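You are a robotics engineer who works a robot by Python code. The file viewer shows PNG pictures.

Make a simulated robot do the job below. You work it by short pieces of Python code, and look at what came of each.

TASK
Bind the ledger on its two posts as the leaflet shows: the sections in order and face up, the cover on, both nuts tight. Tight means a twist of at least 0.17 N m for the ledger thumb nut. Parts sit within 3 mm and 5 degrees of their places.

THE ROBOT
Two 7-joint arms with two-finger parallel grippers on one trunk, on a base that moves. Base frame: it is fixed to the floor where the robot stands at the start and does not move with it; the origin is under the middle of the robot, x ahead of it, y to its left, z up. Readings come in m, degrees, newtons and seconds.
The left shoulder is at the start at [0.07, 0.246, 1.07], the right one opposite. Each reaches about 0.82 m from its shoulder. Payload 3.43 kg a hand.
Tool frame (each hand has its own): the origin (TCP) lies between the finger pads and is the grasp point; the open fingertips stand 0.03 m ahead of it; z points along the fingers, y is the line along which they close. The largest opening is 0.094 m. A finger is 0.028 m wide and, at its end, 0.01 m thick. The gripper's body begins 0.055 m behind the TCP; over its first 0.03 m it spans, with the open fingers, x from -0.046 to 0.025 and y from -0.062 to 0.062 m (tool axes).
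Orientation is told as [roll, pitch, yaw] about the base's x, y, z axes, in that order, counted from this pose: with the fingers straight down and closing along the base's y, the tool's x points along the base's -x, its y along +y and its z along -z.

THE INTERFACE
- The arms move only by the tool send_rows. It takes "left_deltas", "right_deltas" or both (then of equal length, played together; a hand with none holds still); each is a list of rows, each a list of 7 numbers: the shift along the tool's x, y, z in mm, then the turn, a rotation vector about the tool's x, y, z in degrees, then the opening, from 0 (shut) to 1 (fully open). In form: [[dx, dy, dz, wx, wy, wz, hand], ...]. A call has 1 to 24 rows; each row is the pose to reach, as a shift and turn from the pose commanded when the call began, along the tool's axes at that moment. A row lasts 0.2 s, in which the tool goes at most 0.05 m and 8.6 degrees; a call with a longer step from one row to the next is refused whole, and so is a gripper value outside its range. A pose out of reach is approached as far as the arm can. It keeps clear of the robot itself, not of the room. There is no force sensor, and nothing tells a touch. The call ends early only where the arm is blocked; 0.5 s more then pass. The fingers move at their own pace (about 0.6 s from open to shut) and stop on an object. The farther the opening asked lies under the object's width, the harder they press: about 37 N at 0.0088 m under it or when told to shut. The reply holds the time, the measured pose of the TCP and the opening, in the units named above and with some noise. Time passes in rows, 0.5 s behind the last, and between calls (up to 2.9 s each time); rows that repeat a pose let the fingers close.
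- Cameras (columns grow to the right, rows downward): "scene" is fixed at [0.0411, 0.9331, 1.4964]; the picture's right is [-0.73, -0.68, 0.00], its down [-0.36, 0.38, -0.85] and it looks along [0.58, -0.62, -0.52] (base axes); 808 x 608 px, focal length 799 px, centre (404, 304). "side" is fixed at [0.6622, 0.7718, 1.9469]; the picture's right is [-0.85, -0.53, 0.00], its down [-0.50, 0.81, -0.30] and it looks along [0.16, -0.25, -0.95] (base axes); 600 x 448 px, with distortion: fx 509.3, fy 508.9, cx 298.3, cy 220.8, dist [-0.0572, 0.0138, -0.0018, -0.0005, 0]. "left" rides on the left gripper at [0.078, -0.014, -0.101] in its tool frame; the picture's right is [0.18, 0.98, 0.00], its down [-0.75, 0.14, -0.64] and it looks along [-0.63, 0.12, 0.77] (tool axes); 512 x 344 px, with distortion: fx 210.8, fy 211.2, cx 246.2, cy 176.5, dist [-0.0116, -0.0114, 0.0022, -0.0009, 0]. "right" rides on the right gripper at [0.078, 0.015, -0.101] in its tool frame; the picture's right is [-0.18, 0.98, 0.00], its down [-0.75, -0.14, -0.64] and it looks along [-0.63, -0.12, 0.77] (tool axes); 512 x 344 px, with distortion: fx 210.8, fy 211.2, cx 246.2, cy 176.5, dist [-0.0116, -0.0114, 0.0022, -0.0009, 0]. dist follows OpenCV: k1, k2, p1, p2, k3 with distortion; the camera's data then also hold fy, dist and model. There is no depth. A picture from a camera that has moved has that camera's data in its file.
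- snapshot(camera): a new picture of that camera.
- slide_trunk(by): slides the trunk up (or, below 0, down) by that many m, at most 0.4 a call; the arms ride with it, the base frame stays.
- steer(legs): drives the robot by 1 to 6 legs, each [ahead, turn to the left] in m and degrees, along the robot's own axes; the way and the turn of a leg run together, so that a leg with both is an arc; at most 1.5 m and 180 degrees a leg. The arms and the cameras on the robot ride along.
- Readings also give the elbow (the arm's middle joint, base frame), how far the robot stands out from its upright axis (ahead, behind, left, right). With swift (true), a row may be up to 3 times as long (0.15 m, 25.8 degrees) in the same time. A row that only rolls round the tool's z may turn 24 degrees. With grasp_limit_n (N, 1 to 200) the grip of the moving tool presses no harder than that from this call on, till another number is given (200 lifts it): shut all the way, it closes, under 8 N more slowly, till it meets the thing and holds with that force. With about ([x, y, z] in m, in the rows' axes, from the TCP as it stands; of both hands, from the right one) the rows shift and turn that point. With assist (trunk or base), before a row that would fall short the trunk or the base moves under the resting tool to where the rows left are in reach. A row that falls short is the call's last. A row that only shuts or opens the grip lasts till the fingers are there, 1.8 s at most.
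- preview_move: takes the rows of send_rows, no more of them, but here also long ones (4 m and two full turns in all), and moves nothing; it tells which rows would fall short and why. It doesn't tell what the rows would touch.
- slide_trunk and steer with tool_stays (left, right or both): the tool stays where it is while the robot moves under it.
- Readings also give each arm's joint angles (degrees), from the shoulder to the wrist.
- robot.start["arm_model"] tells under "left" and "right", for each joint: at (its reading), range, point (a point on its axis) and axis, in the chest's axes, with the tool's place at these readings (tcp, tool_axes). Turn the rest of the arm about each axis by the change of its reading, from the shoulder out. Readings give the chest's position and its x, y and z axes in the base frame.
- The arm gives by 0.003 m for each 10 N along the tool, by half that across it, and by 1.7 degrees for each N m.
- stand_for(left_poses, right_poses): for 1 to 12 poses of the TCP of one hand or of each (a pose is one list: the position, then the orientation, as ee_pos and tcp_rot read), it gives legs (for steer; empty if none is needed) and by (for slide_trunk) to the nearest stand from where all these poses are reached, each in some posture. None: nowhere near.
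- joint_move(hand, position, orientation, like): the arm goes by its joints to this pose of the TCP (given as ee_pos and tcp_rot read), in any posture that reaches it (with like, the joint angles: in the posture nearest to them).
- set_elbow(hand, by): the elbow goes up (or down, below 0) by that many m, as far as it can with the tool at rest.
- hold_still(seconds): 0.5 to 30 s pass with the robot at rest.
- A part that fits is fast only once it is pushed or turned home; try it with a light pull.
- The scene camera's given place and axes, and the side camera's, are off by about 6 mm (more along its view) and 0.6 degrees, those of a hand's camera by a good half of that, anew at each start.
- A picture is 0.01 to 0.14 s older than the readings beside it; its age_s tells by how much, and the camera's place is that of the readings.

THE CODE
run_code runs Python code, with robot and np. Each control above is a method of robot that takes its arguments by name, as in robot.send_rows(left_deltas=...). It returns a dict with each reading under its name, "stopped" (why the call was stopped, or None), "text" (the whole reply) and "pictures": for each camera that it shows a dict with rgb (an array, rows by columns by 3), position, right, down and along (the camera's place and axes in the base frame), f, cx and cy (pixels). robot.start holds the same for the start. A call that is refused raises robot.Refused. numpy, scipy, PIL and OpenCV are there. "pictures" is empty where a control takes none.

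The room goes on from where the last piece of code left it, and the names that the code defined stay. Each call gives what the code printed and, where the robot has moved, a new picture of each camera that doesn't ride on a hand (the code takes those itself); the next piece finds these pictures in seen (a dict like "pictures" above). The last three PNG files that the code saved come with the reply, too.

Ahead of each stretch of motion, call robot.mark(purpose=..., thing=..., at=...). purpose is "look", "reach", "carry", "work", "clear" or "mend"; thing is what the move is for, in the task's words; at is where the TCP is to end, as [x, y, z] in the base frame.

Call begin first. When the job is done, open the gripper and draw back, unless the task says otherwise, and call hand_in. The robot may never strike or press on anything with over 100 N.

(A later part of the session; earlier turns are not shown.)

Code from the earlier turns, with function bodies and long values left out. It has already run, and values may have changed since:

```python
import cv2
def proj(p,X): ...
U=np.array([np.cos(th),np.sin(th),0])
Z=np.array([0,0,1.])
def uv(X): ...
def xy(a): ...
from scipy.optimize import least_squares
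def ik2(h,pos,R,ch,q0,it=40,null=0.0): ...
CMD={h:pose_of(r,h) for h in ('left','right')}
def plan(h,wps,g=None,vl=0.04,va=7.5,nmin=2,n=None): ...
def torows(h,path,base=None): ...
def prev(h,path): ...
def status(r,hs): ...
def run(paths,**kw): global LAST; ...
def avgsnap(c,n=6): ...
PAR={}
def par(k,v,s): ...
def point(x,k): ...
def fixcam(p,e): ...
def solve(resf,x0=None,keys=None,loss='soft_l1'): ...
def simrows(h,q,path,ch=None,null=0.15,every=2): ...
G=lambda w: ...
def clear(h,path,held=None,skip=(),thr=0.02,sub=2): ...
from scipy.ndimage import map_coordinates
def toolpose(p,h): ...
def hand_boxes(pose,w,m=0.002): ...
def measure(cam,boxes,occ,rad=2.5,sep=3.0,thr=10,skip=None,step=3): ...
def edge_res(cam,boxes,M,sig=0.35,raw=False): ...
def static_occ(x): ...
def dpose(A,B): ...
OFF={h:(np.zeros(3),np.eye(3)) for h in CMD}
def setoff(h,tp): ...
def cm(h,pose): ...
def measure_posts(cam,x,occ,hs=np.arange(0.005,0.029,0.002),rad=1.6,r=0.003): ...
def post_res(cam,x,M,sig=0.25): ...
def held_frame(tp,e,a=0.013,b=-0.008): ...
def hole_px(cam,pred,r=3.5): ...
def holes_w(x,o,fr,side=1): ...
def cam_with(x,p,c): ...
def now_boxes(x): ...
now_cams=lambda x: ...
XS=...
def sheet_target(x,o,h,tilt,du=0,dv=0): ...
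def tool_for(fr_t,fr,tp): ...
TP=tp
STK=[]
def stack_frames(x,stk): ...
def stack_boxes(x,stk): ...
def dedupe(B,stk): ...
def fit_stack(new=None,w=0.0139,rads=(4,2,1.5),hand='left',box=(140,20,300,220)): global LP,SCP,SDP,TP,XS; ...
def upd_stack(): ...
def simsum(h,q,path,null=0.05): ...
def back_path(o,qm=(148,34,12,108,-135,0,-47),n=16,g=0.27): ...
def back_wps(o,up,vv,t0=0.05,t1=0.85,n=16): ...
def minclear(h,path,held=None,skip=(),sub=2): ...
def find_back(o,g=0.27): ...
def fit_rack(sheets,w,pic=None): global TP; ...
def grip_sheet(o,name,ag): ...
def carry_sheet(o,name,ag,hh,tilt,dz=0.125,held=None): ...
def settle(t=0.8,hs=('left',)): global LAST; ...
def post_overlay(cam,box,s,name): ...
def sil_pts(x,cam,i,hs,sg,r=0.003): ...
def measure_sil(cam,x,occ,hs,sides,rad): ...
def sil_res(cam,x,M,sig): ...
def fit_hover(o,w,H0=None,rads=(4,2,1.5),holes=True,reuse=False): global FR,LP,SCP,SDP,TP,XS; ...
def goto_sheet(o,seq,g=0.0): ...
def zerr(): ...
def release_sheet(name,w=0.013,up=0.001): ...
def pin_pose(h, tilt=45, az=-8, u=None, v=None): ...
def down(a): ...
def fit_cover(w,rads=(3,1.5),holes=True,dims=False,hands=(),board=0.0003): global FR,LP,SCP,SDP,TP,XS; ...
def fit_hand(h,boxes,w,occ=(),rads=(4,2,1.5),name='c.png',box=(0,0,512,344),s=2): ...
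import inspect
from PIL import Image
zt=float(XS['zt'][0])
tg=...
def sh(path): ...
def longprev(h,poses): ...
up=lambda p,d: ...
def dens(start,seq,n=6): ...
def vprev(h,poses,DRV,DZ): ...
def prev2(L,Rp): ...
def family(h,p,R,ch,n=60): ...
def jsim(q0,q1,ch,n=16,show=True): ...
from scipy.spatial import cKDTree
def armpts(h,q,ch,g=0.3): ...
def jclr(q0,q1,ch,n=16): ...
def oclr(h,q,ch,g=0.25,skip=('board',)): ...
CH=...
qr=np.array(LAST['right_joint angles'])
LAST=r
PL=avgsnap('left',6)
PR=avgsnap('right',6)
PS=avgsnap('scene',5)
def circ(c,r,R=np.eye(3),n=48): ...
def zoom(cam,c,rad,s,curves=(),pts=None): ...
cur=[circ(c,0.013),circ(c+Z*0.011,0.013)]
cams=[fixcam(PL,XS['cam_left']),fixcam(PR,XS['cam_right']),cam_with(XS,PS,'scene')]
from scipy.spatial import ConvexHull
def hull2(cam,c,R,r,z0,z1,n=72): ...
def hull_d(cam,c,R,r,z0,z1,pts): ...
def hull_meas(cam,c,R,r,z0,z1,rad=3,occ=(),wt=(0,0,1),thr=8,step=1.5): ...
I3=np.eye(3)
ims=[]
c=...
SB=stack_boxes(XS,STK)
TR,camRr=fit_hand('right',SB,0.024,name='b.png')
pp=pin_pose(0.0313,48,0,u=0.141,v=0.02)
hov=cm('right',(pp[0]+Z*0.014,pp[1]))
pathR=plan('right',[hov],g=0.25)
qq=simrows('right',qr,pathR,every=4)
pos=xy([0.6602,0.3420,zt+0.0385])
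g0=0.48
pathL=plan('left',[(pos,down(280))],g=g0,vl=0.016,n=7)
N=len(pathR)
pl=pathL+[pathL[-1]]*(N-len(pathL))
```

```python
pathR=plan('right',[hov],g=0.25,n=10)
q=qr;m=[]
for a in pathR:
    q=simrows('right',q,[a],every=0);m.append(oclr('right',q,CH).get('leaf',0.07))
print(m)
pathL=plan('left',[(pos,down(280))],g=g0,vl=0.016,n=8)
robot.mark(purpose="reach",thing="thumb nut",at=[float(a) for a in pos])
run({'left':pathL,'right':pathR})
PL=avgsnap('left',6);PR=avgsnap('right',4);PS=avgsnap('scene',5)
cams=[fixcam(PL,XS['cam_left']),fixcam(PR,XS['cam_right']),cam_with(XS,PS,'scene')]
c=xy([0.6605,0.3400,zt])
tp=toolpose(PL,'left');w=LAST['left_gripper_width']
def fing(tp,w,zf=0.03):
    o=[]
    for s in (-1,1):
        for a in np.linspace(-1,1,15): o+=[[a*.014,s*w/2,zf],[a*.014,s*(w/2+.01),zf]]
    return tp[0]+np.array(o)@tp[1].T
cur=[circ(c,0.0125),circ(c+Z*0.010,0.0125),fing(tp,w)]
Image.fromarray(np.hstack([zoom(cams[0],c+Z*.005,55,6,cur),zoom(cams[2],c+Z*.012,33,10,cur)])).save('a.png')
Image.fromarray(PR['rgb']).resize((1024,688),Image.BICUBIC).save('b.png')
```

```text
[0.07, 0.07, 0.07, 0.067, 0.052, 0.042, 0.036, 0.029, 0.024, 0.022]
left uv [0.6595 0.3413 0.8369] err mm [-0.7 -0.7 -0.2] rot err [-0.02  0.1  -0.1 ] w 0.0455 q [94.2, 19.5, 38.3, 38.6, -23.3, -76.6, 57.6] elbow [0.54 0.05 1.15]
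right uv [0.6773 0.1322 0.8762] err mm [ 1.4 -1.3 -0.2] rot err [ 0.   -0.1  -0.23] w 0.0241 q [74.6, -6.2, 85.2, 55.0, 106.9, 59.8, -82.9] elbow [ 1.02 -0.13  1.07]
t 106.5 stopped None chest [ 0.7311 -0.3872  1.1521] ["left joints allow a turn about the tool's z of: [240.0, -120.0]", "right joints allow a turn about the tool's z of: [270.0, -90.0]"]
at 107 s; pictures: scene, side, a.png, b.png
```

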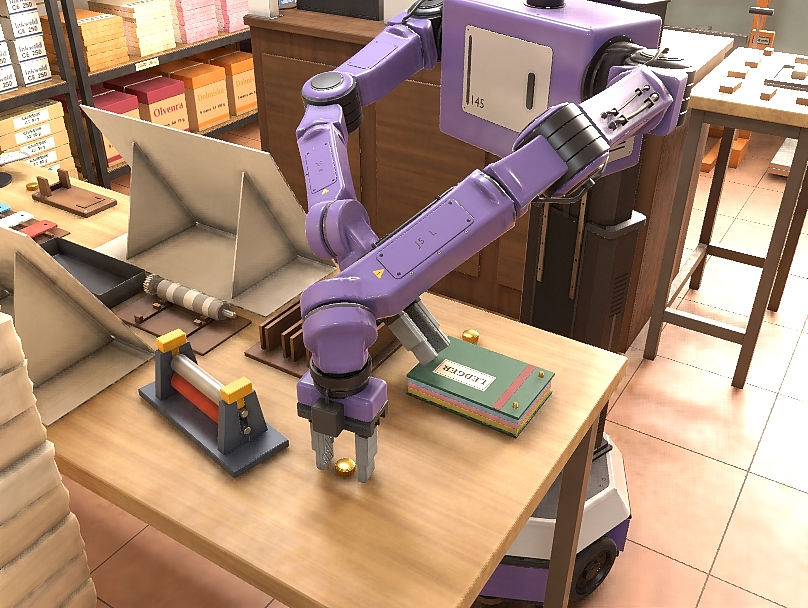

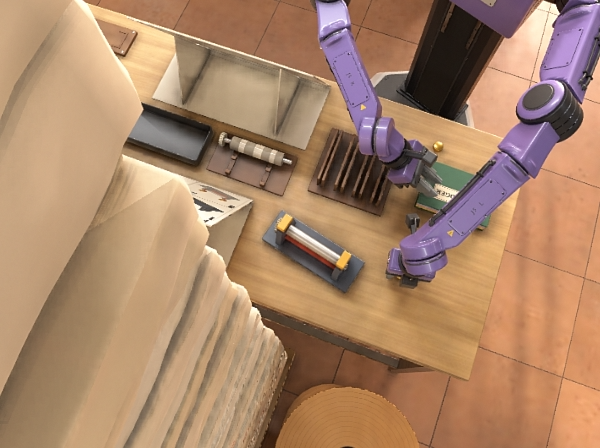

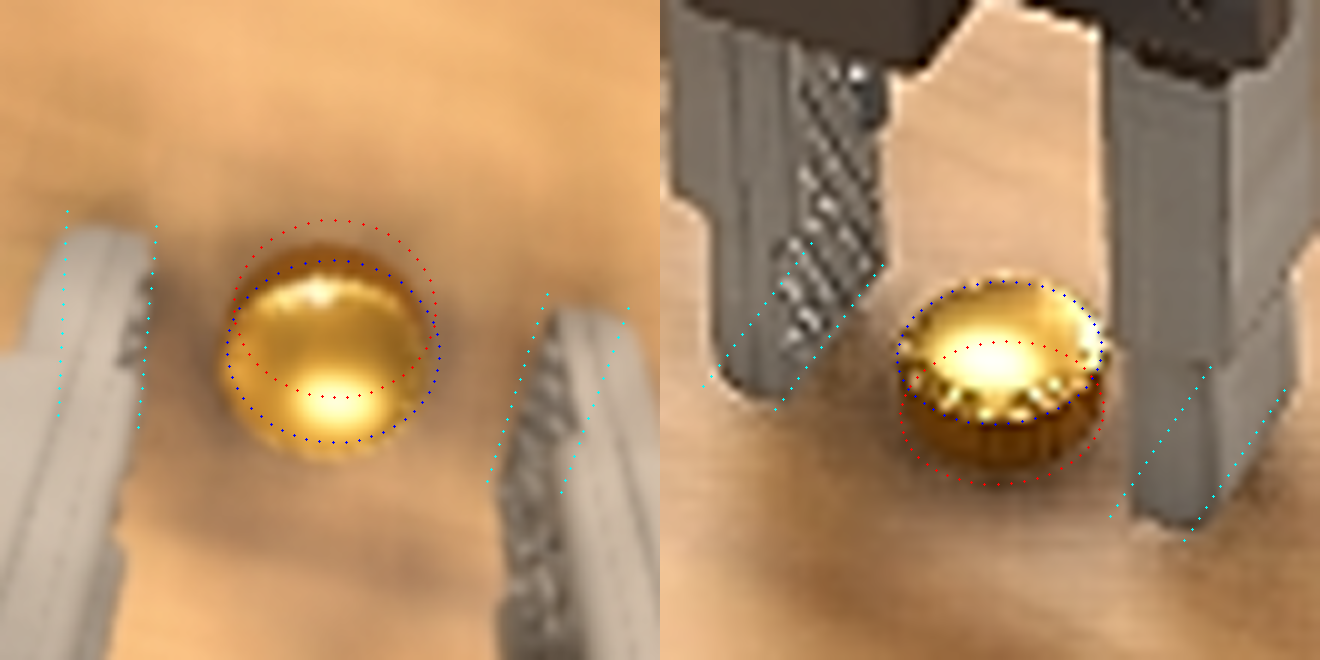

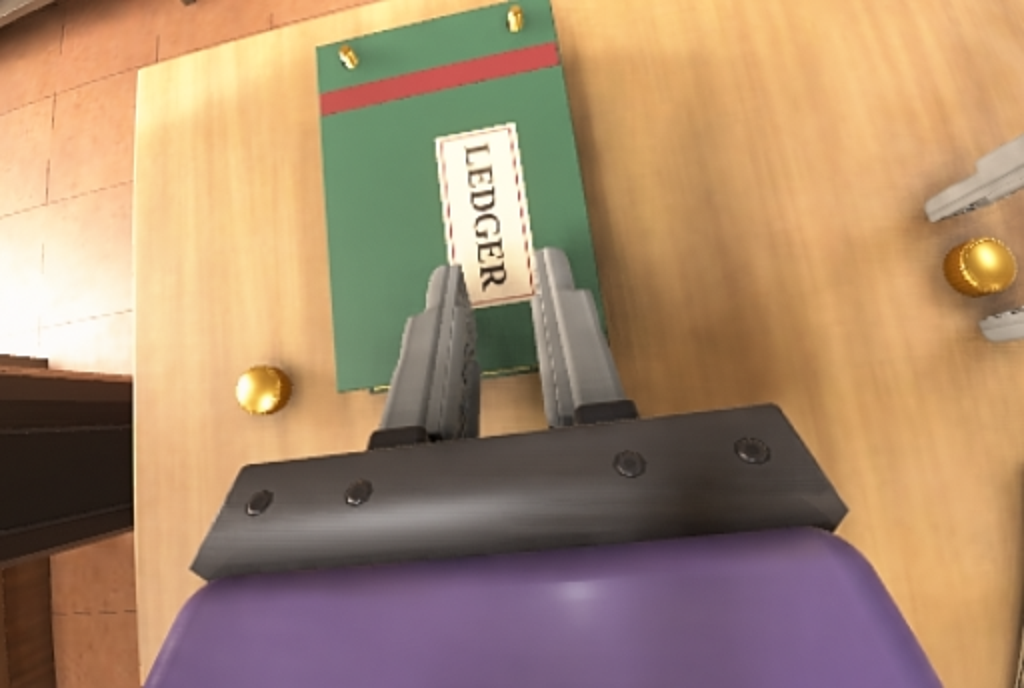

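```python
TR,camRr=fit_hand('right',SB,0.024,name='b.png');cams[1]=camRr
z=np.array([0.6598,0.3412,0.0123,0.003,0.012])
for rad in (3,2,1.5):
    PT=[hull_meas(k,xy([z[0],z[1],zt]),I3,*z[2:],rad=rad,thr=5,occ=hand_boxes(tp,w,0.001) if i==2 else ()) for i,k in enumerate(cams)]
    f=lambda z:np.concatenate([hull_d(k,xy([z[0],z[1],zt]),I3,*z[2:],p_)/0.3 for k,p_ in zip(cams,PT)])
    z=least_squares(f,z,loss='soft_l1',x_scale=0.001).x
print(z,np.median(np.abs(f(z)))*0.3)
c=xy([z[0],z[1],zt]);cur=[circ(c+Z*z[3],z[2]),circ(c+Z*z[4],z[2]),fing(tp,w)]
Image.fromarray(np.hstack([zoom(k,c+Z*.007,26,9,cur,p_) for k,p_ in zip(cams,PT)])).save('a.png')
print('nut top in tool',tp[1].T@(c+Z*z[4]-tp[0]),'tool-cmd',dpose(tp,CMD['left']))
for i,k in enumerate(cams):
    zz=least_squares(lambda a:hull_d(k,xy([a[0],a[1],zt]),I3,*z[2:],PT[i])/0.3,z[:2],loss='soft_l1',x_scale=.001).x;print(i,zz)
for tilt,az,u_,v_ in [(48,0,0.141,0.02),(54,0,0.125,0.02),(57,2,0.118,0.02)]:
    p_=pin_pose(0.0313,tilt,az,u=u_,v=v_);qr=np.array(LAST['right_joint angles'])
    qrp=simrows('right',qr,dens(CMD['right'],[p_]),every=0);TRK=cKDTree(armpts('right',qrp,CH,0.25))
    o=[jclr(*(2*[ik2('left',tg['nR'],down(a),CH,[134,25,20,132,-70,-35,0])[0]]),CH,1) for a in (150,180,220,270)]
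    print(tilt,oclr('right',qrp,CH),o,[min(jclr(*(2*[ik2('left',tg[k],down(a),CH,[143,35,-5,120,-45,-40,((a-180)-37+180)%360-180])[0]]),CH,1) for a in (-30,-15,0,15,30)) for k in ('p0','p1')])
```

```text
right pic [ 0.0004 -0.0001 -0.0013 -0.0002  0.0002  0.0009] 115 0.12 true-cmd (array([ 1.3 , -1.32, -0.43]), array([-0.07, -0.14, -0.03]))
[0.6609 0.342  0.0126 0.0018 0.0087] 0.756368459932702
nut top in tool [ 0.001  -0.0013  0.028 ] tool-cmd (array([-0.77,  0.82, -1.73]), array([-0.06,  0.01, -0.14]))
0 [0.6607 0.3426]
1 [0.6611 0.3409]
2 [0.6608 0.3397]
48 {'tabl': 0.033, 'rack': 0.06, 'div': 0.025, 'leaf': 0.025} [0.042, 0.04, 0.031, 0.04] [0.036, 0.028]
54 {'tabl': 0.033, 'rack': 0.053, 'div': 0.025, 'leaf': 0.023} [0.039, 0.04, 0.026, 0.04] [0.038, 0.029]
57 {'tabl': 0.033, 'rack': 0.05, 'div': 0.023, 'leaf': 0.027} [0.04, 0.042, 0.027, 0.042] [0.04, 0.03]
at 107 s; pictures: b.png, a.png
```

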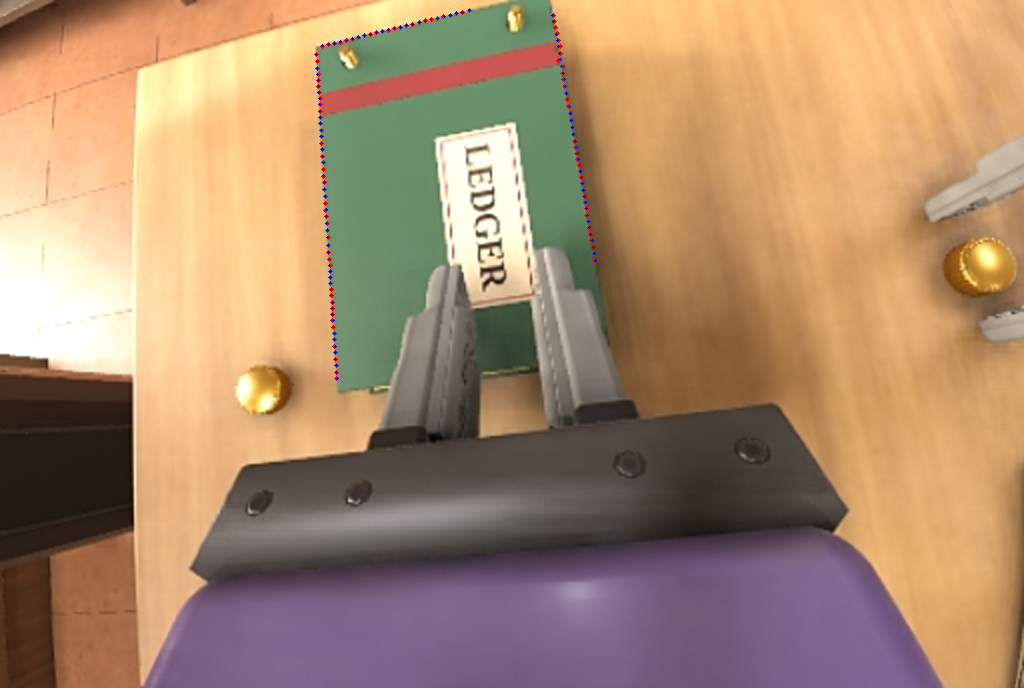

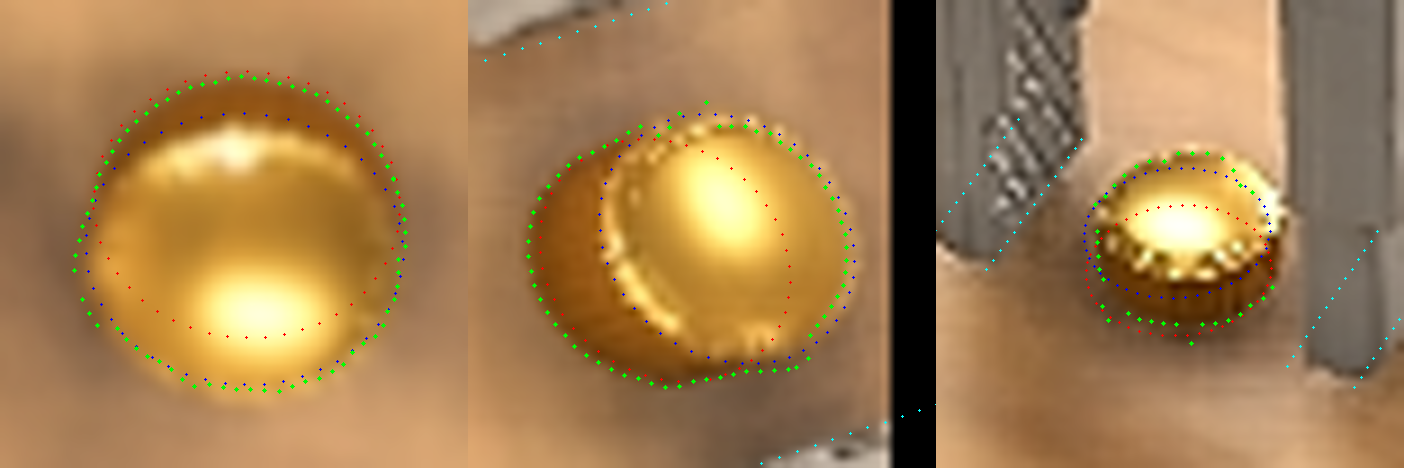

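```python
setoff('right',TR);OFF['right']=(OFF['right'][0]*0.7,np.eye(3))
pp=pin_pose(0.0313,55,1,u=0.122,v=0.02);pc=cm('right',pp)
g=0.25
pR=plan('right',[(pc[0]+Z*0.006,pc[1])],n=3)+[(pc[0]+Z*d,pc[1],g) for d in (0.0025,-0.0005,-0.0020)]
pos=xy([0.6608,0.3413,0.8324]);R=down(280);p0=CMD['left'][0]
pL=[((p0+pos)/2,R,0.44),(pos,R,0.38),(pos,R,0.34),(pos,R,0.34),(pos,R,0.34),(pos,R,0.34)]
robot.mark(purpose="reach",thing="thumb nut",at=[float(a) for a in pos])
run({'left':pL,'right':pR})
tp=toolpose(avgsnap('left',5),'left');print('tool-cmd',dpose(tp,CMD['left']))
run({'left':[(pos,R,0.0)]},grasp_limit_n=20)
PL=avgsnap('left',6);PR=avgsnap('right',4);PS=avgsnap('scene',5)
tp=toolpose(PL,'left');w=LAST['left_gripper_width'];print('tool-cmd',dpose(tp,CMD['left']),dpose(toolpose(PR,'right'),CMD['right']))
cams=[fixcam(PL,XS['cam_left']),fixcam(PR,XS['cam_right']),cam_with(XS,PS,'scene')]
Image.fromarray(np.hstack([zoom(cams[0],c+Z*.005,44,7),zoom(cams[2],c+Z*.012,28,11)])).save('a.png')
Image.fromarray(PR['rgb']).resize((1024,688),Image.BICUBIC).save('b.png')
```

```text
left uv [0.6617 0.3401 0.8325] err mm [ 0.9 -1.2  0.1] rot err [-0.02  0.1  -0.1 ] w 0.0315 q [93.2, 19.0, 38.4, 37.4, -23.1, -76.5, 57.2] elbow [0.54 0.05 1.14]
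right uv [0.6616 0.1326 0.8622] err mm [ 1.5 -1.   3.8] rot err [0.1  0.7  0.01] w 0.0241 q [68.3, -9.0, 89.6, 48.1, 110.7, 60.7, -93.6] elbow [ 1.   -0.13  1.05]
t 108.9 stopped None chest [ 0.731  -0.3882  1.1529] ["left joints allow a turn about the tool's z of: [240.0, -120.0]", "right joints allow a turn about the tool's z of: [280.0, -80.0]"]
tool-cmd (array([-1.78,  1.14, -2.64]), array([-0.03,  0.19, -0.21]))
left uv [0.6617 0.3405 0.8329] err mm [ 0.9 -0.8  0.5] rot err [ 0.08  0.12 -0.1 ] w 0.0242 q [93.2, 19.0, 38.3, 37.4, -23.1, -76.4, 57.2] elbow [0.54 0.05 1.14]
t 109.9 stopped None chest [ 0.731  -0.3882  1.153 ] ["left joints allow a turn about the tool's z of: [240.0, -120.0]"]
tool-cmd (array([-1.19,  1.15, -1.22]), array([ 0.06,  0.21, -0.16])) (array([ 0.21, -2.69,  3.42]), array([ 0.04,  0.54, -0.05]))
at 110 s; pictures: scene, side, a.png, b.png
```

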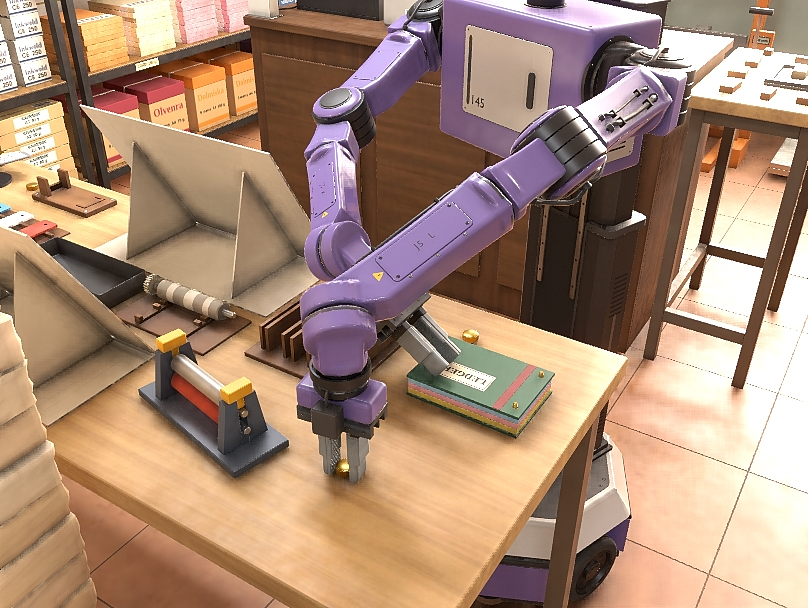

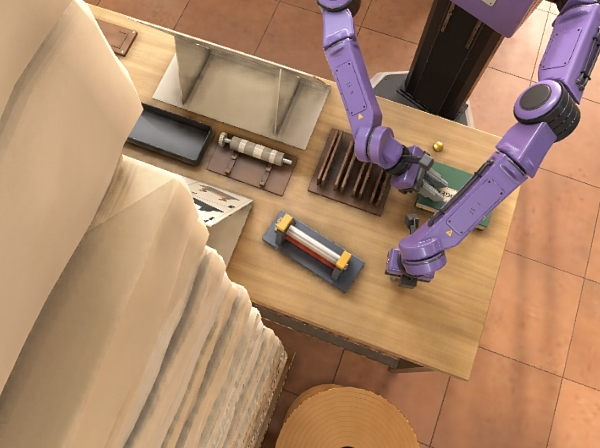

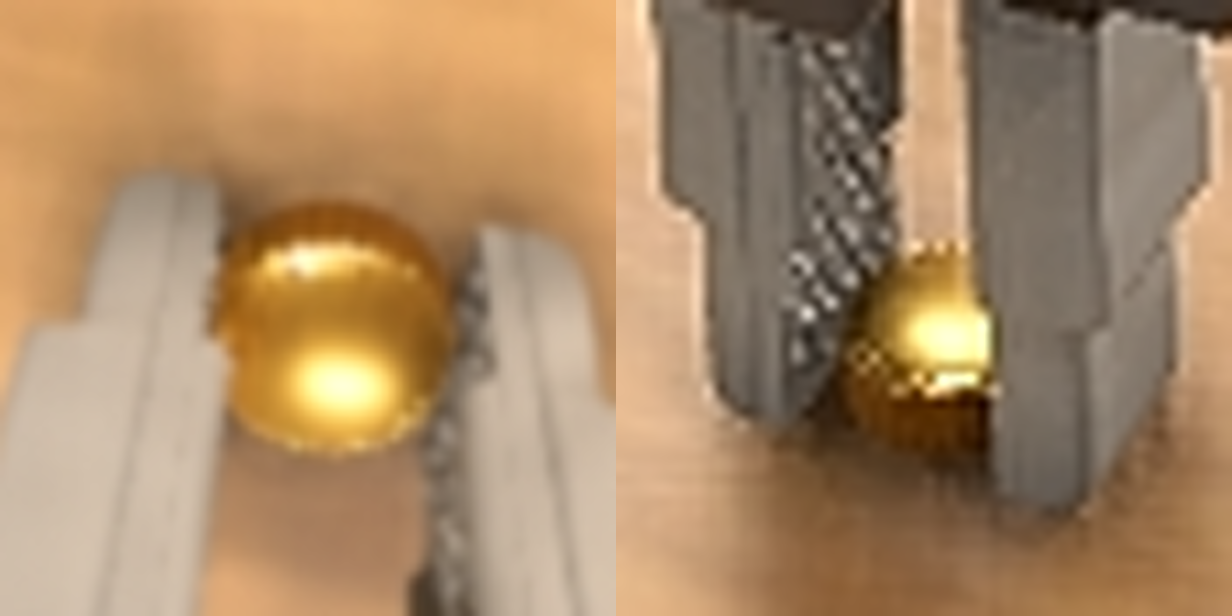

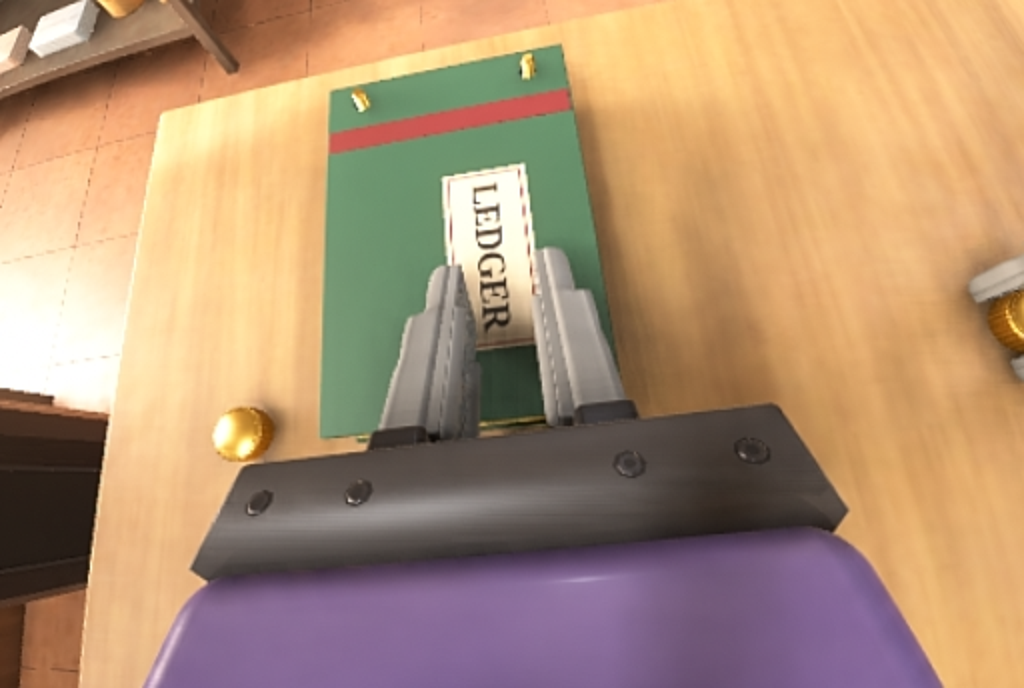

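```python
def toolcam(P_,h='left'):
    k=fixcam(P_,XS['cam_'+h]);p,R=toolpose(P_,h);k=dict(k)
    k['position']=R.T@(k['position']-p)
    for a in ('right','down','along'): k[a]=R.T@k[a]
    return k
def nut_in_tool(P_,w,zb=0.032,r=0.0123,hh=0.008,name='a.png'):
    k=toolcam(P_);occ=hand_boxes((np.zeros(3),I3),w,0.0015);z=np.zeros(2)
    for rad in (4,2.5,1.5):
        pts=hull_meas(k,np.array([*z,zb]),I3,r,-0.001-hh,-0.001,rad=rad,occ=occ,wt=(-0.5,0,1),thr=4)
        f=lambda a:np.r_[hull_d(k,np.array([*a,zb]),I3,r,-0.001-hh,-0.001,pts)/0.3,a[1]/0.0005]
        z=least_squares(f,z,loss='soft_l1',x_scale=.001).x
    c=np.array([*z,zb]);print('nut in tool',c,len(pts),np.median(np.abs(f(z))).round(2))
    im=zoom(k,c-[0,0,.005],30,12,[circ(c-[0,0,.001],r),circ(c-[0,0,.001+hh],r)],pts);Image.fromarray(im).save(name);return c
for zb in (0.034,0.031,0.0325): NT=nut_in_tool(PL,w,zb)
P1=point(XS,'P:1t');P0=point(XS,'P:0t');print(uv(P1),uv(P0))
p0=CMD['left'][0];hovp=P1+Z*(0.0325+0.022)
path=plan('left',[(p0+Z*0.025,down(284)),(p0+Z*0.062+(hovp-p0)*[.25,.25,0],down(308)),(hovp+Z*0.006-(hovp-p0)*[.2,.2,0],down(355)),(hovp,down(372))])
clear('left',path,skip=('n1',));prev('left',path);ql=np.array(LAST['left_joint angles']);qr=np.array(LAST['right_joint angles'])
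TRK=cKDTree(armpts('right',qr,CH,0.25));q=ql;o=[]
for a in path: q=simrows('left',q,[a],every=0);o.append(jclr(q,q,CH,1))
print(q.round(),o)
```

```text
nut in tool [-0.0012  0.0005  0.034 ] 56 0.37
nut in tool [0.0006 0.0003 0.031 ] 53 0.9
nut in tool [-0.0003  0.0004  0.0325] 54 0.53
[0.5237 0.152  0.8404] [0.524  0.0718 0.8404]
rows 14 close: [((0.0146, 0), ('fing', 'table'))]
every row is in reach
[148.  31.  -6. 113. -29. -42. 143.] [0.059, 0.056, 0.048, 0.036, 0.028, 0.021, 0.015, 0.011, 0.007, 0.004, 0.007, 0.017, 0.029, 0.035]
at 110 s; pictures: scene, side, a.png
```

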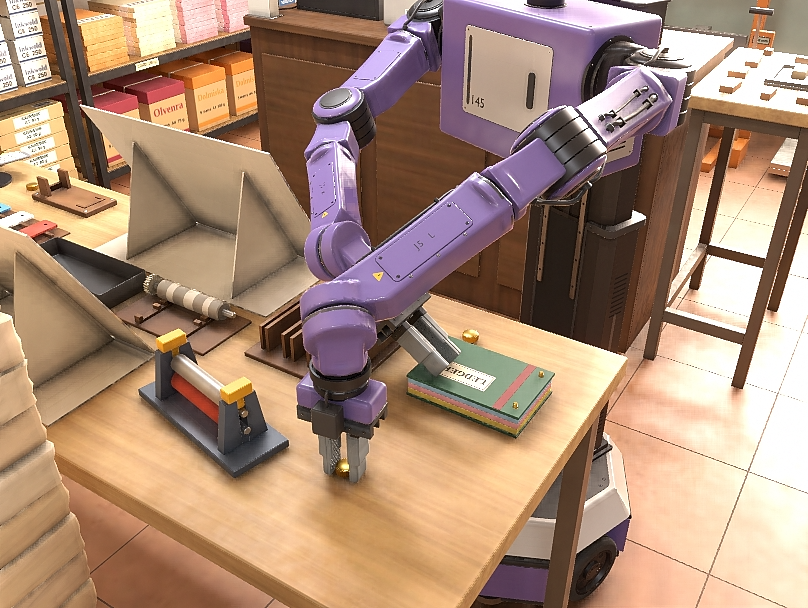

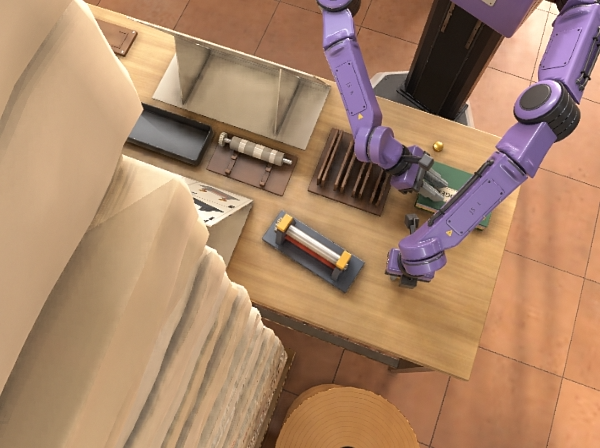

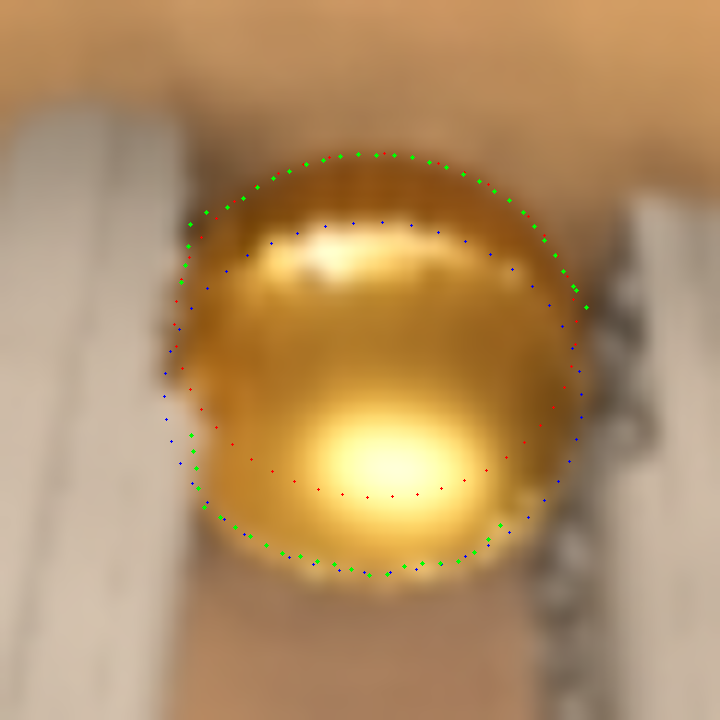

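```python
a0=uv(p0);hu=uv(hovp)
path=plan('left',[(p0+Z*0.022-U*0.003,down(283)),(xy([0.60,0.315,0.888]),down(300)),(xy([0.535,0.255,0.902]),down(328)),(xy([0.520,0.185,0.902]),down(356)),(hovp,down(372))])
clear('left',path,skip=('n1',));t=prev('left',path);q=ql;o=[]
for a in path: q=simrows('left',q,[a],every=0);o.append(jclr(q,q,CH,1))
print(q.round(),o)
if min(o)>0.025 and 'every row' in t['text']:
    robot.mark(purpose="carry",thing="thumb nut",at=[float(a) for a in hovp])
    run({'left':path});status(LAST,('right',))
    PL=avgsnap('left',6);PR=avgsnap('right',4);PS=avgsnap('scene',5)
    Image.fromarray(PL['rgb']).resize((1024,688),Image.BICUBIC).save('a.png')
    Image.fromarray(PR['rgb']).resize((1024,688),Image.BICUBIC).save('b.png')
```

```text
rows 14 close: [((0.0141, 0), ('fing', 'table'))]
every row is in reach
[148.  32.  -5. 113. -31. -43. 145.] [0.059, 0.058, 0.051, 0.049, 0.049, 0.051, 0.05, 0.045, 0.041, 0.039, 0.039, 0.039, 0.036, 0.035]
left uv [0.5222 0.1515 0.8938] err mm [-1.5 -0.4 -1.1] rot err [ 0.2   0.04 -0.2 ] w 0.0242 q [148.2, 33.1, -5.4, 112.9, -32.6, -42.5, 146.0] elbow [ 0.42 -0.04  1.34]
t 113.2 stopped None chest [ 0.731  -0.3879  1.1496] ["left joints allow a turn about the tool's z of: [350.0, -90.0]"]
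right uv [0.662  0.133  0.8624] err mm [ 1.9 -0.6  4. ] rot err [0.1  0.6  0.11] w 0.0241 q [68.6, -8.8, 89.6, 48.6, 110.6, 60.7, -93.2] elbow [ 1.01 -0.13  1.05]
t 113.2 stopped None chest [ 0.731  -0.3879  1.1496] ["left joints allow a turn about the tool's z of: [350.0, -90.0]"]
at 113 s; pictures: scene, side, a.png, b.png
```

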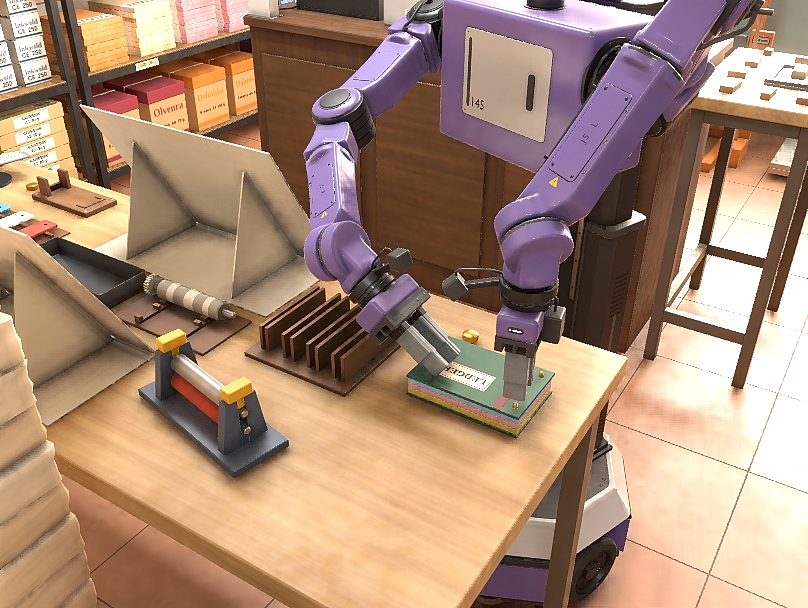

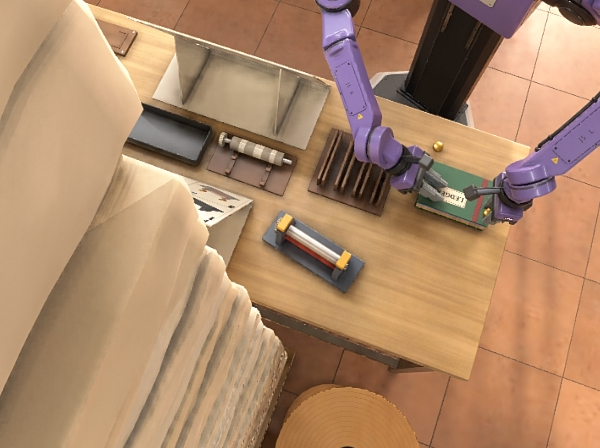

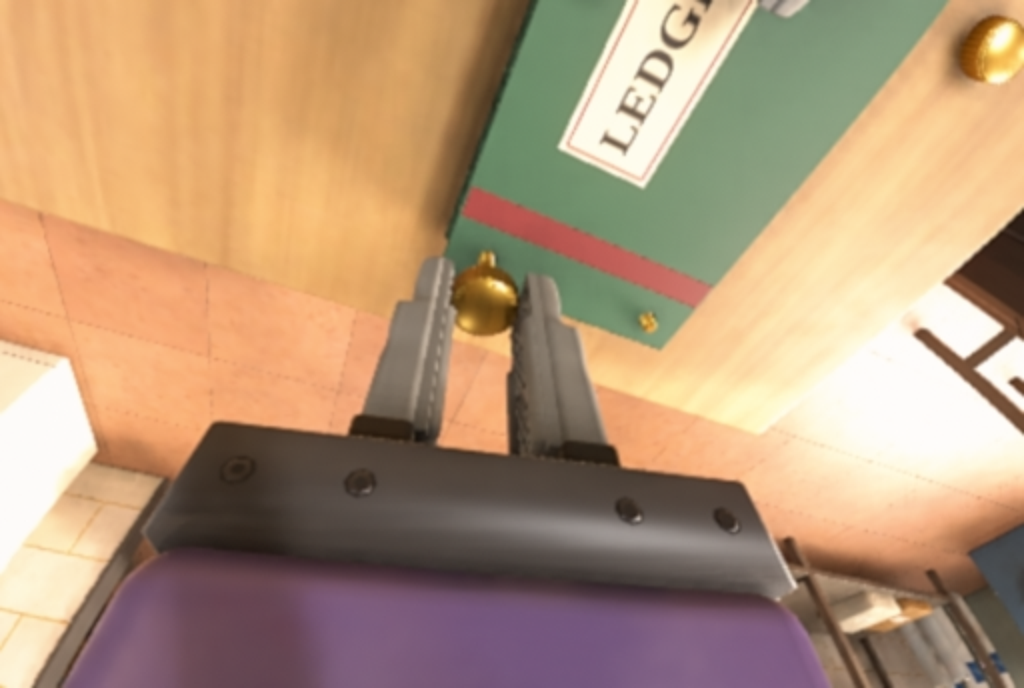

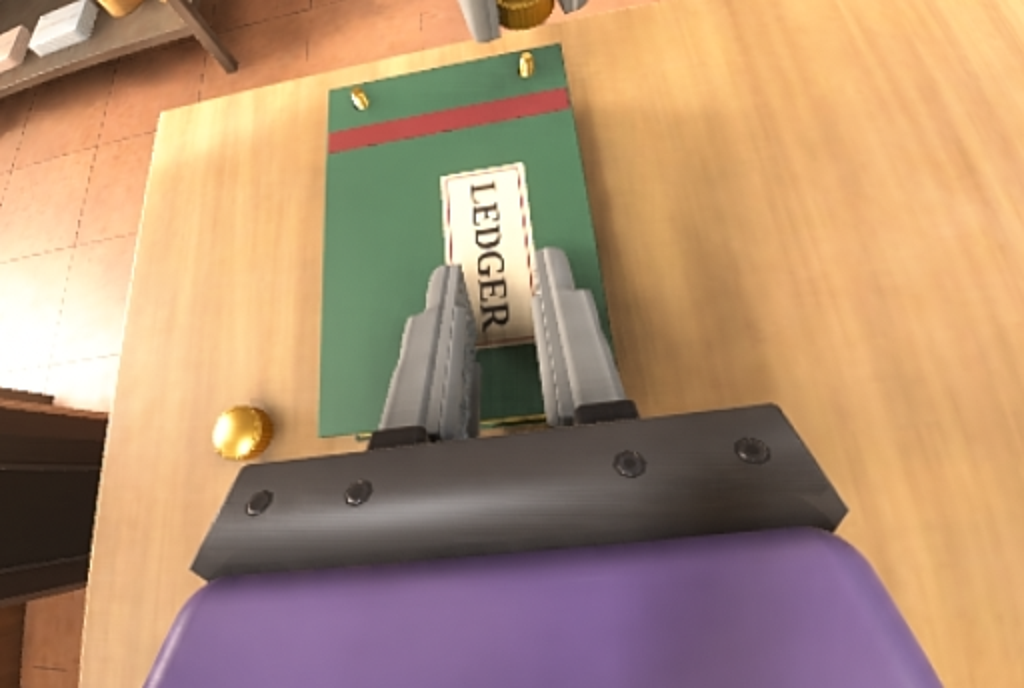

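```python
NT=np.array([-0.0003,0.0,0.0325]);NR=0.0123;NH=0.008
PPOS=np.array([uv(P0)[:2],uv(P1)[:2]]).ravel()
def fit_all(w,held=True,posts=(0,1),seated={},rads=(3,2,1.5),show=1,fitnut=True,pics=None):
    global XS,TP,TR,NT,PPOS,PL,PR,PS,CC
    PL,PR,PS=pics or (avgsnap('left',6),avgsnap('right',5),avgsnap('scene',5))
    x=dict(XS);B0=x['B'].copy()
    par('pl',np.zeros(6),[.003]*3+[.002]*3);par('pr',np.zeros(6),[.002]*3+[.002]*3);par('dB',np.zeros(3),[.001,.001,.006])
    par('dp',np.zeros(4),.0005);par('nt',NT,[.001,.0004,.0008] if fitnut else 1e-5);par('ph',[0],[.0007]);par('sg',XS['s_g'],[.0004,.0004,.003])
    for k in ('pl','pr','dB','dp','nt','ph','sg'): x[k]=PAR[k][0].copy()
    def st(x):
        x=dict(x);b=B0.copy();b[:3]+=x['dB'];x['B']=b;x['s_g']=x['sg']
        tl=toolpose(fixcam(PL,x['pl']),'left');tr=toolpose(fixcam(PR,x['pr']),'right')
        C_={'L':fixcam(PL,x['cam_left']+x['pl']),'R':fixcam(PR,x['cam_right']+x['pr']),'S':cam_with(x,PS,'scene')}
        cy={}
        for i in posts: cy['p%d'%i]=(point(x,'P:%dt'%i)+xy([*x['dp'][2*i:2*i+2],0]),I3,0.0028,-0.0074,x['ph'][0])
        if held: cy['n']=(tl[0]+tl[1]@x['nt'],tl[1],NR,-0.001-NH,-0.001)
        return x,tl,tr,C_,stack_boxes(x,STK),cy
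    for it,rad in enumerate(rads):
        xx,tl,tr,C_,B,cy=st(x);hb=hand_boxes(tl,w,0.0015)+hand_boxes(tr,0.024,0.002)
        nb=[(cy['n'][0]-tl[1][:,2]*0.005,tl[1],np.array([.0125,.0125,.005]))] if held else []
        nb+=[(point(xx,'P:%dt'%i),I3,np.array([.014,.014,.008])) for i in seated]
        MN={k:measure(c,B,static_occ(xx)+hb+nb,rad=rad if k!='S' else min(rad,2),sep=3.0 if k!='S' else 2.2) for k,c in C_.items()}
        HM={}
        for k,c in C_.items():
            for o,a in cy.items():
                if o=='n' and k=='S': continue
                p_=hull_meas(c,*a,rad=min(rad,2.2),occ=hb,wt=(-1,0,0.7),thr=14,step=1.0 if o!='n' else 1.5)
                if o!='n' and held and len(p_): p_=p_[hull_d(c,*cy['n'],p_)>1.5]
                if o=='n' and len(p_):
                    for o2 in cy:
                        if o2!='n' and len(p_): p_=p_[hull_d(c,*cy[o2],p_)>1.5]
                if len(p_)>4: HM[k,o]=p_
        def res(x):
            xx,tl,tr,C_,B,cy=st(x);s=0.35 if it else 1.2
            return np.concatenate([edge_res(C_[k],B,MN[k],s) for k in MN]+[hull_d(C_[k],*cy[o],p_)/(s*1.5) for (k,o),p_ in HM.items()])
        x,SD=solve(res,x,keys=['pl','pr','dB','dp','nt','ph','sg'])
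    xx,tl,tr,C_,B,cy=st(x);XS=xx;TP=tl;TR=tr;NT=x['nt'];CC=(C_,cy,HM)
    print('board',xx['B'][:3],'moved',x['dB'],'dp',x['dp'],'ph',x['ph'],'nt',NT,'+-',SD['nt'],'sg',x['sg'])
    print('edges',{k:(len(d:=edge_res(C_[k],B,MN[k],raw=True)),round(float(np.median(np.abs(d))),2) if len(d) else 0) for k in MN},{k+o:(len(p_),round(float(np.median(np.abs(hull_d(C_[k],*cy[o],p_)))),2)) for (k,o),p_ in HM.items()})
    print('L true-cmd',dpose(tl,CMD['left']),'R',dpose(tr,CMD['right']))
    pt=point(xx,'P:%dt'%show)+xy([*x['dp'][2*show:2*show+2],x['ph'][0]])
    print('tool axis tip - post top mm',(uv(tl[0]+tl[1]@[0,0,NT[2]]-pt)*1000).round(2),'nut - post',(uv(tl[0]+tl[1]@NT-pt)*1000).round(2))
    ims=[]
    for k,c in C_.items():
        cur=[circ(a[0]+a[1][:,2]*z_,a[2],a[1],24 if o!='n' else 48) for o,a in cy.items() for z_ in a[3:]]
        pts=np.vstack([p_ for (k2,o),p_ in HM.items() if k2==k]+[np.zeros((1,2))])
        ims.append(zoom(c,pt+Z*0.006,30,8,cur,pts))
    Image.fromarray(np.hstack(ims)).save('a.png')
    return pt
PT1=fit_all(0.0242)
```

```text
board [0.5108 0.1115 0.0042] moved [-0.0001 -0.0003  0.0002] dp [ 0.0001 -0.0001  0.0001 -0.0002] ph [-0.0009] nt [-0.0007 -0.0002  0.0331] +- [0.0004 0.0002 0.0008] sg [-0.0001 -0.0003  0.0012]
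edges {'L': (76, 0.1), 'R': (116, 0.14), 'S': (99, 0.16)} {'Lp0': (27, 0.11), 'Lp1': (15, 0.32), 'Ln': (18, 0.57), 'Sp0': (19, 0.2), 'Sp1': (20, 0.23)}
L true-cmd (array([-0.7 ,  0.  , -2.21]), array([ 0.21,  0.03, -0.  ])) R (array([ 1.43, -1.38,  4.59]), array([ 0.04,  0.52, -0.01]))
tool axis tip - post top mm [-0.65  0.65 20.04] nut - post [-1.42  0.73 20.04]
at 113 s; pictures: a.png
```

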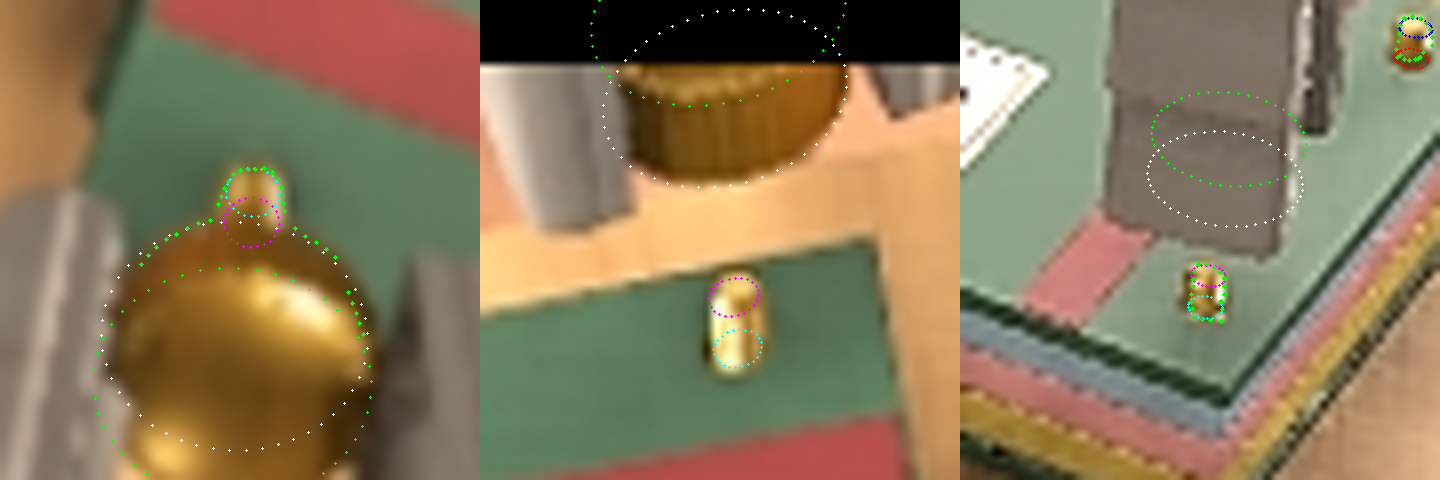

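```python
src=inspect.getsource(hull_meas).replace("if ((cs-cam['position'])@np.array(cam['along'])>0.03).all():","if ((cs-cam['position'])@np.array(cam['along'])>0.55*np.linalg.norm(cs-cam['position'],axis=1)).all():")
exec(src)
PT1=fit_all(0.0242,pics=(PL,PR,PS))
d=PT1+Z*0.003-(TP[0]+TP[1]@NT);print(uv(d))
p0,R=CMD['left'];pos=p0+d
robot.mark(purpose="carry",thing="thumb nut",at=[float(a) for a in pos])
run({'left':[(p0+d*[min(1,2*s),min(1,2*s),s],R,0) for s in (0.25,0.6,0.87,1)]})
PT1=fit_all(0.0242)
```

```text
board [0.5107 0.1114 0.0047] moved [-0.0001 -0.      0.0005] dp [ 0.0002  0.0001  0.0001 -0.0001] ph [-0.0008] nt [-0.001  -0.0003  0.0336] +- [0.0004 0.0002 0.0008] sg [-0.0003 -0.0004  0.0005]
edges {'L': (76, 0.04), 'R': (116, 0.21), 'S': (99, 0.22)} {'Lp0': (27, 0.12), 'Lp1': (15, 0.31), 'Ln': (19, 0.56), 'Rp0': (29, 0.19), 'Rp1': (31, 0.29), 'Sp0': (19, 0.23), 'Sp1': (20, 0.26)}
L true-cmd (array([-0.69,  0.14, -2.07]), array([ 0.2 ,  0.01, -0.04])) R (array([ 0.96, -1.51,  4.62]), array([0.01, 0.53, 0.02]))
tool axis tip - post top mm [-0.59  0.69 19.64] nut - post [-1.68  0.8  19.64]
[ 0.0017 -0.0008 -0.0166]
left uv [0.5266 0.1527 0.8794] err mm [1.2 1.6 1.1] rot err [ 0.2   0.04 -0.3 ] w 0.0242 q [145.1, 33.4, -4.4, 112.2, -34.8, -40.6, 147.0] elbow [ 0.43 -0.03  1.33]
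t 114.3 stopped None chest [ 0.7309 -0.3878  1.1498] ["left joints allow a turn about the tool's z of: [350.0, -90.0]"]
board [0.5109 0.1113 0.0059] moved [ 0.0002 -0.0001  0.0012] dp [ 0.0001  0.0001 -0.     -0.0004] ph [-0.0009] nt [-0.0006 -0.0001  0.0329] +- [0.0003 0.0002 0.0006] sg [-0.0004 -0.0003  0.0003]
edges {'L': (81, 0.1), 'R': (106, 0.18), 'S': (90, 0.19)} {'Lp0': (29, 0.18), 'Ln': (25, 0.3), 'Rp0': (29, 0.21), 'Rp1': (7, 0.3), 'Rn': (14, 0.07), 'Sp0': (14, 0.45)}
L true-cmd (array([-0.29,  0.17, -1.21]), array([ 0.19,  0.1 , -0.08])) R (array([ 1.57, -1.28,  4.78]), array([-0.02,  0.58, -0.03]))
tool axis tip - post top mm [1.4  0.41 4.61] nut - post [0.79 0.36 4.61]
at 114 s; pictures: scene, side, a.png
```

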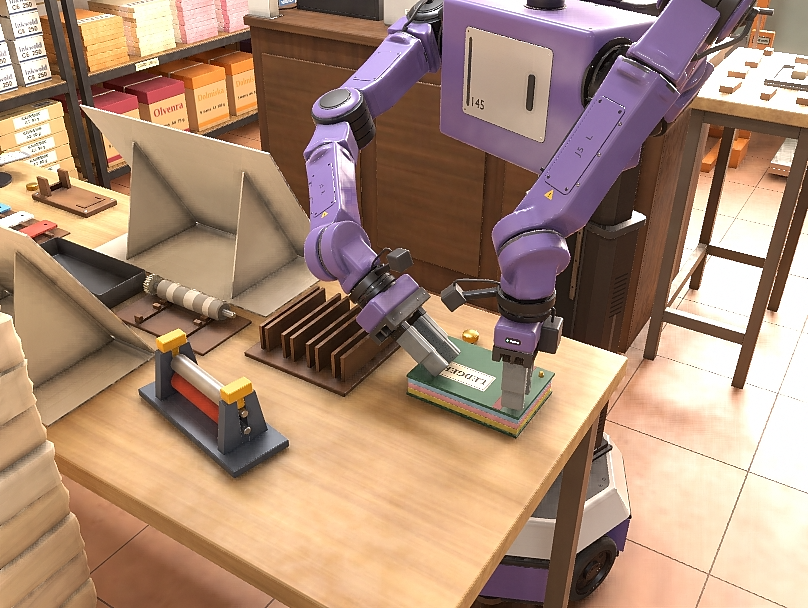

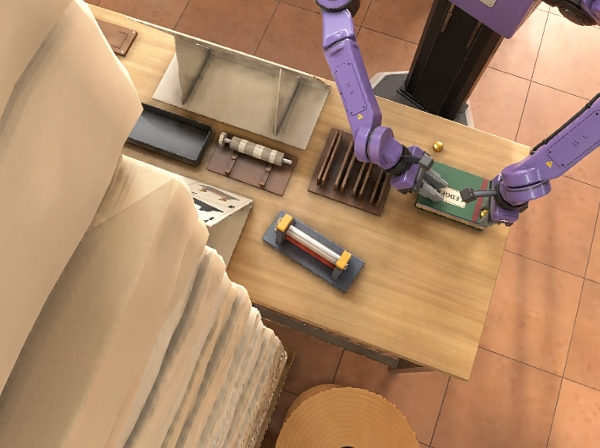

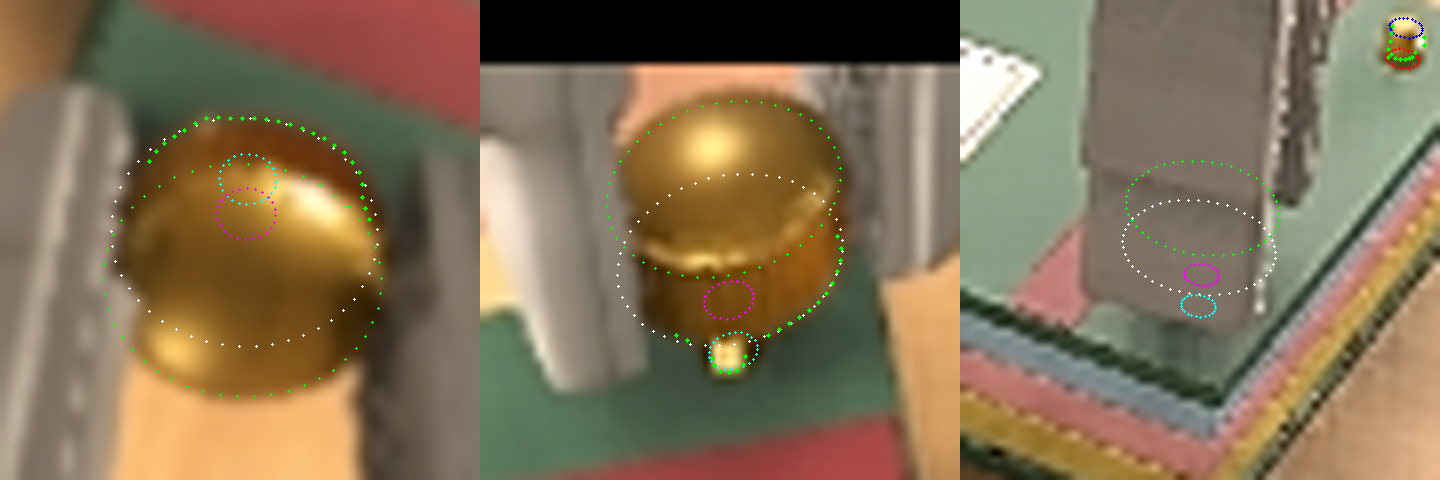

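```python
p0,R=CMD['left'];d=xy([-0.0009,-0.0004,-0.0086]);pos=p0+d
robot.mark(purpose="carry",thing="thumb nut",at=[float(a) for a in pos])
run({'left':[(p0+d*[min(1,2.5*s),min(1,2.5*s),s],R,0) for s in (0.3,0.6,0.85,1)]})
PT1=fit_all(0.0242,posts=(0,))
```

```text
left uv [0.5262 0.1519 0.873 ] err mm [1.7 1.1 3.3] rot err [ 0.43 -0.11 -0.3 ] w 0.0246 q [144.1, 33.4, -4.5, 112.1, -35.4, -39.2, 146.6] elbow [ 0.42 -0.03  1.33]
t 115.4 stopped None chest [ 0.7317 -0.3884  1.1498] ["left joints allow a turn about the tool's z of: [350.0, -100.0]"]
board [0.5117 0.1114 0.0047] moved [ 0.0007  0.0001 -0.0011] dp [-0.0002  0.0001  0.     -0.    ] ph [-0.0008] nt [-0.0011 -0.0001  0.0324] +- [0.0003 0.0002 0.0006] sg [-0.0007 -0.0003  0.0003]
edges {'L': (82, 0.07), 'R': (105, 0.19), 'S': (90, 0.22)} {'Lp0': (31, 0.18), 'Ln': (21, 0.2), 'Rp0': (30, 0.19), 'Rn': (20, 0.23), 'Sp0': (8, 0.87)}
L true-cmd (array([ 1.09, -0.08,  1.74]), array([ 0.51, -0.08, -0.18])) R (array([ 1.92, -2.23,  4.61]), array([ 0.03,  0.52, -0.01]))
tool axis tip - post top mm [ 1.18 -0.63 -0.67] nut - post [ 0.11 -0.72 -0.67]
at 115 s; pictures: scene, side, a.png
```

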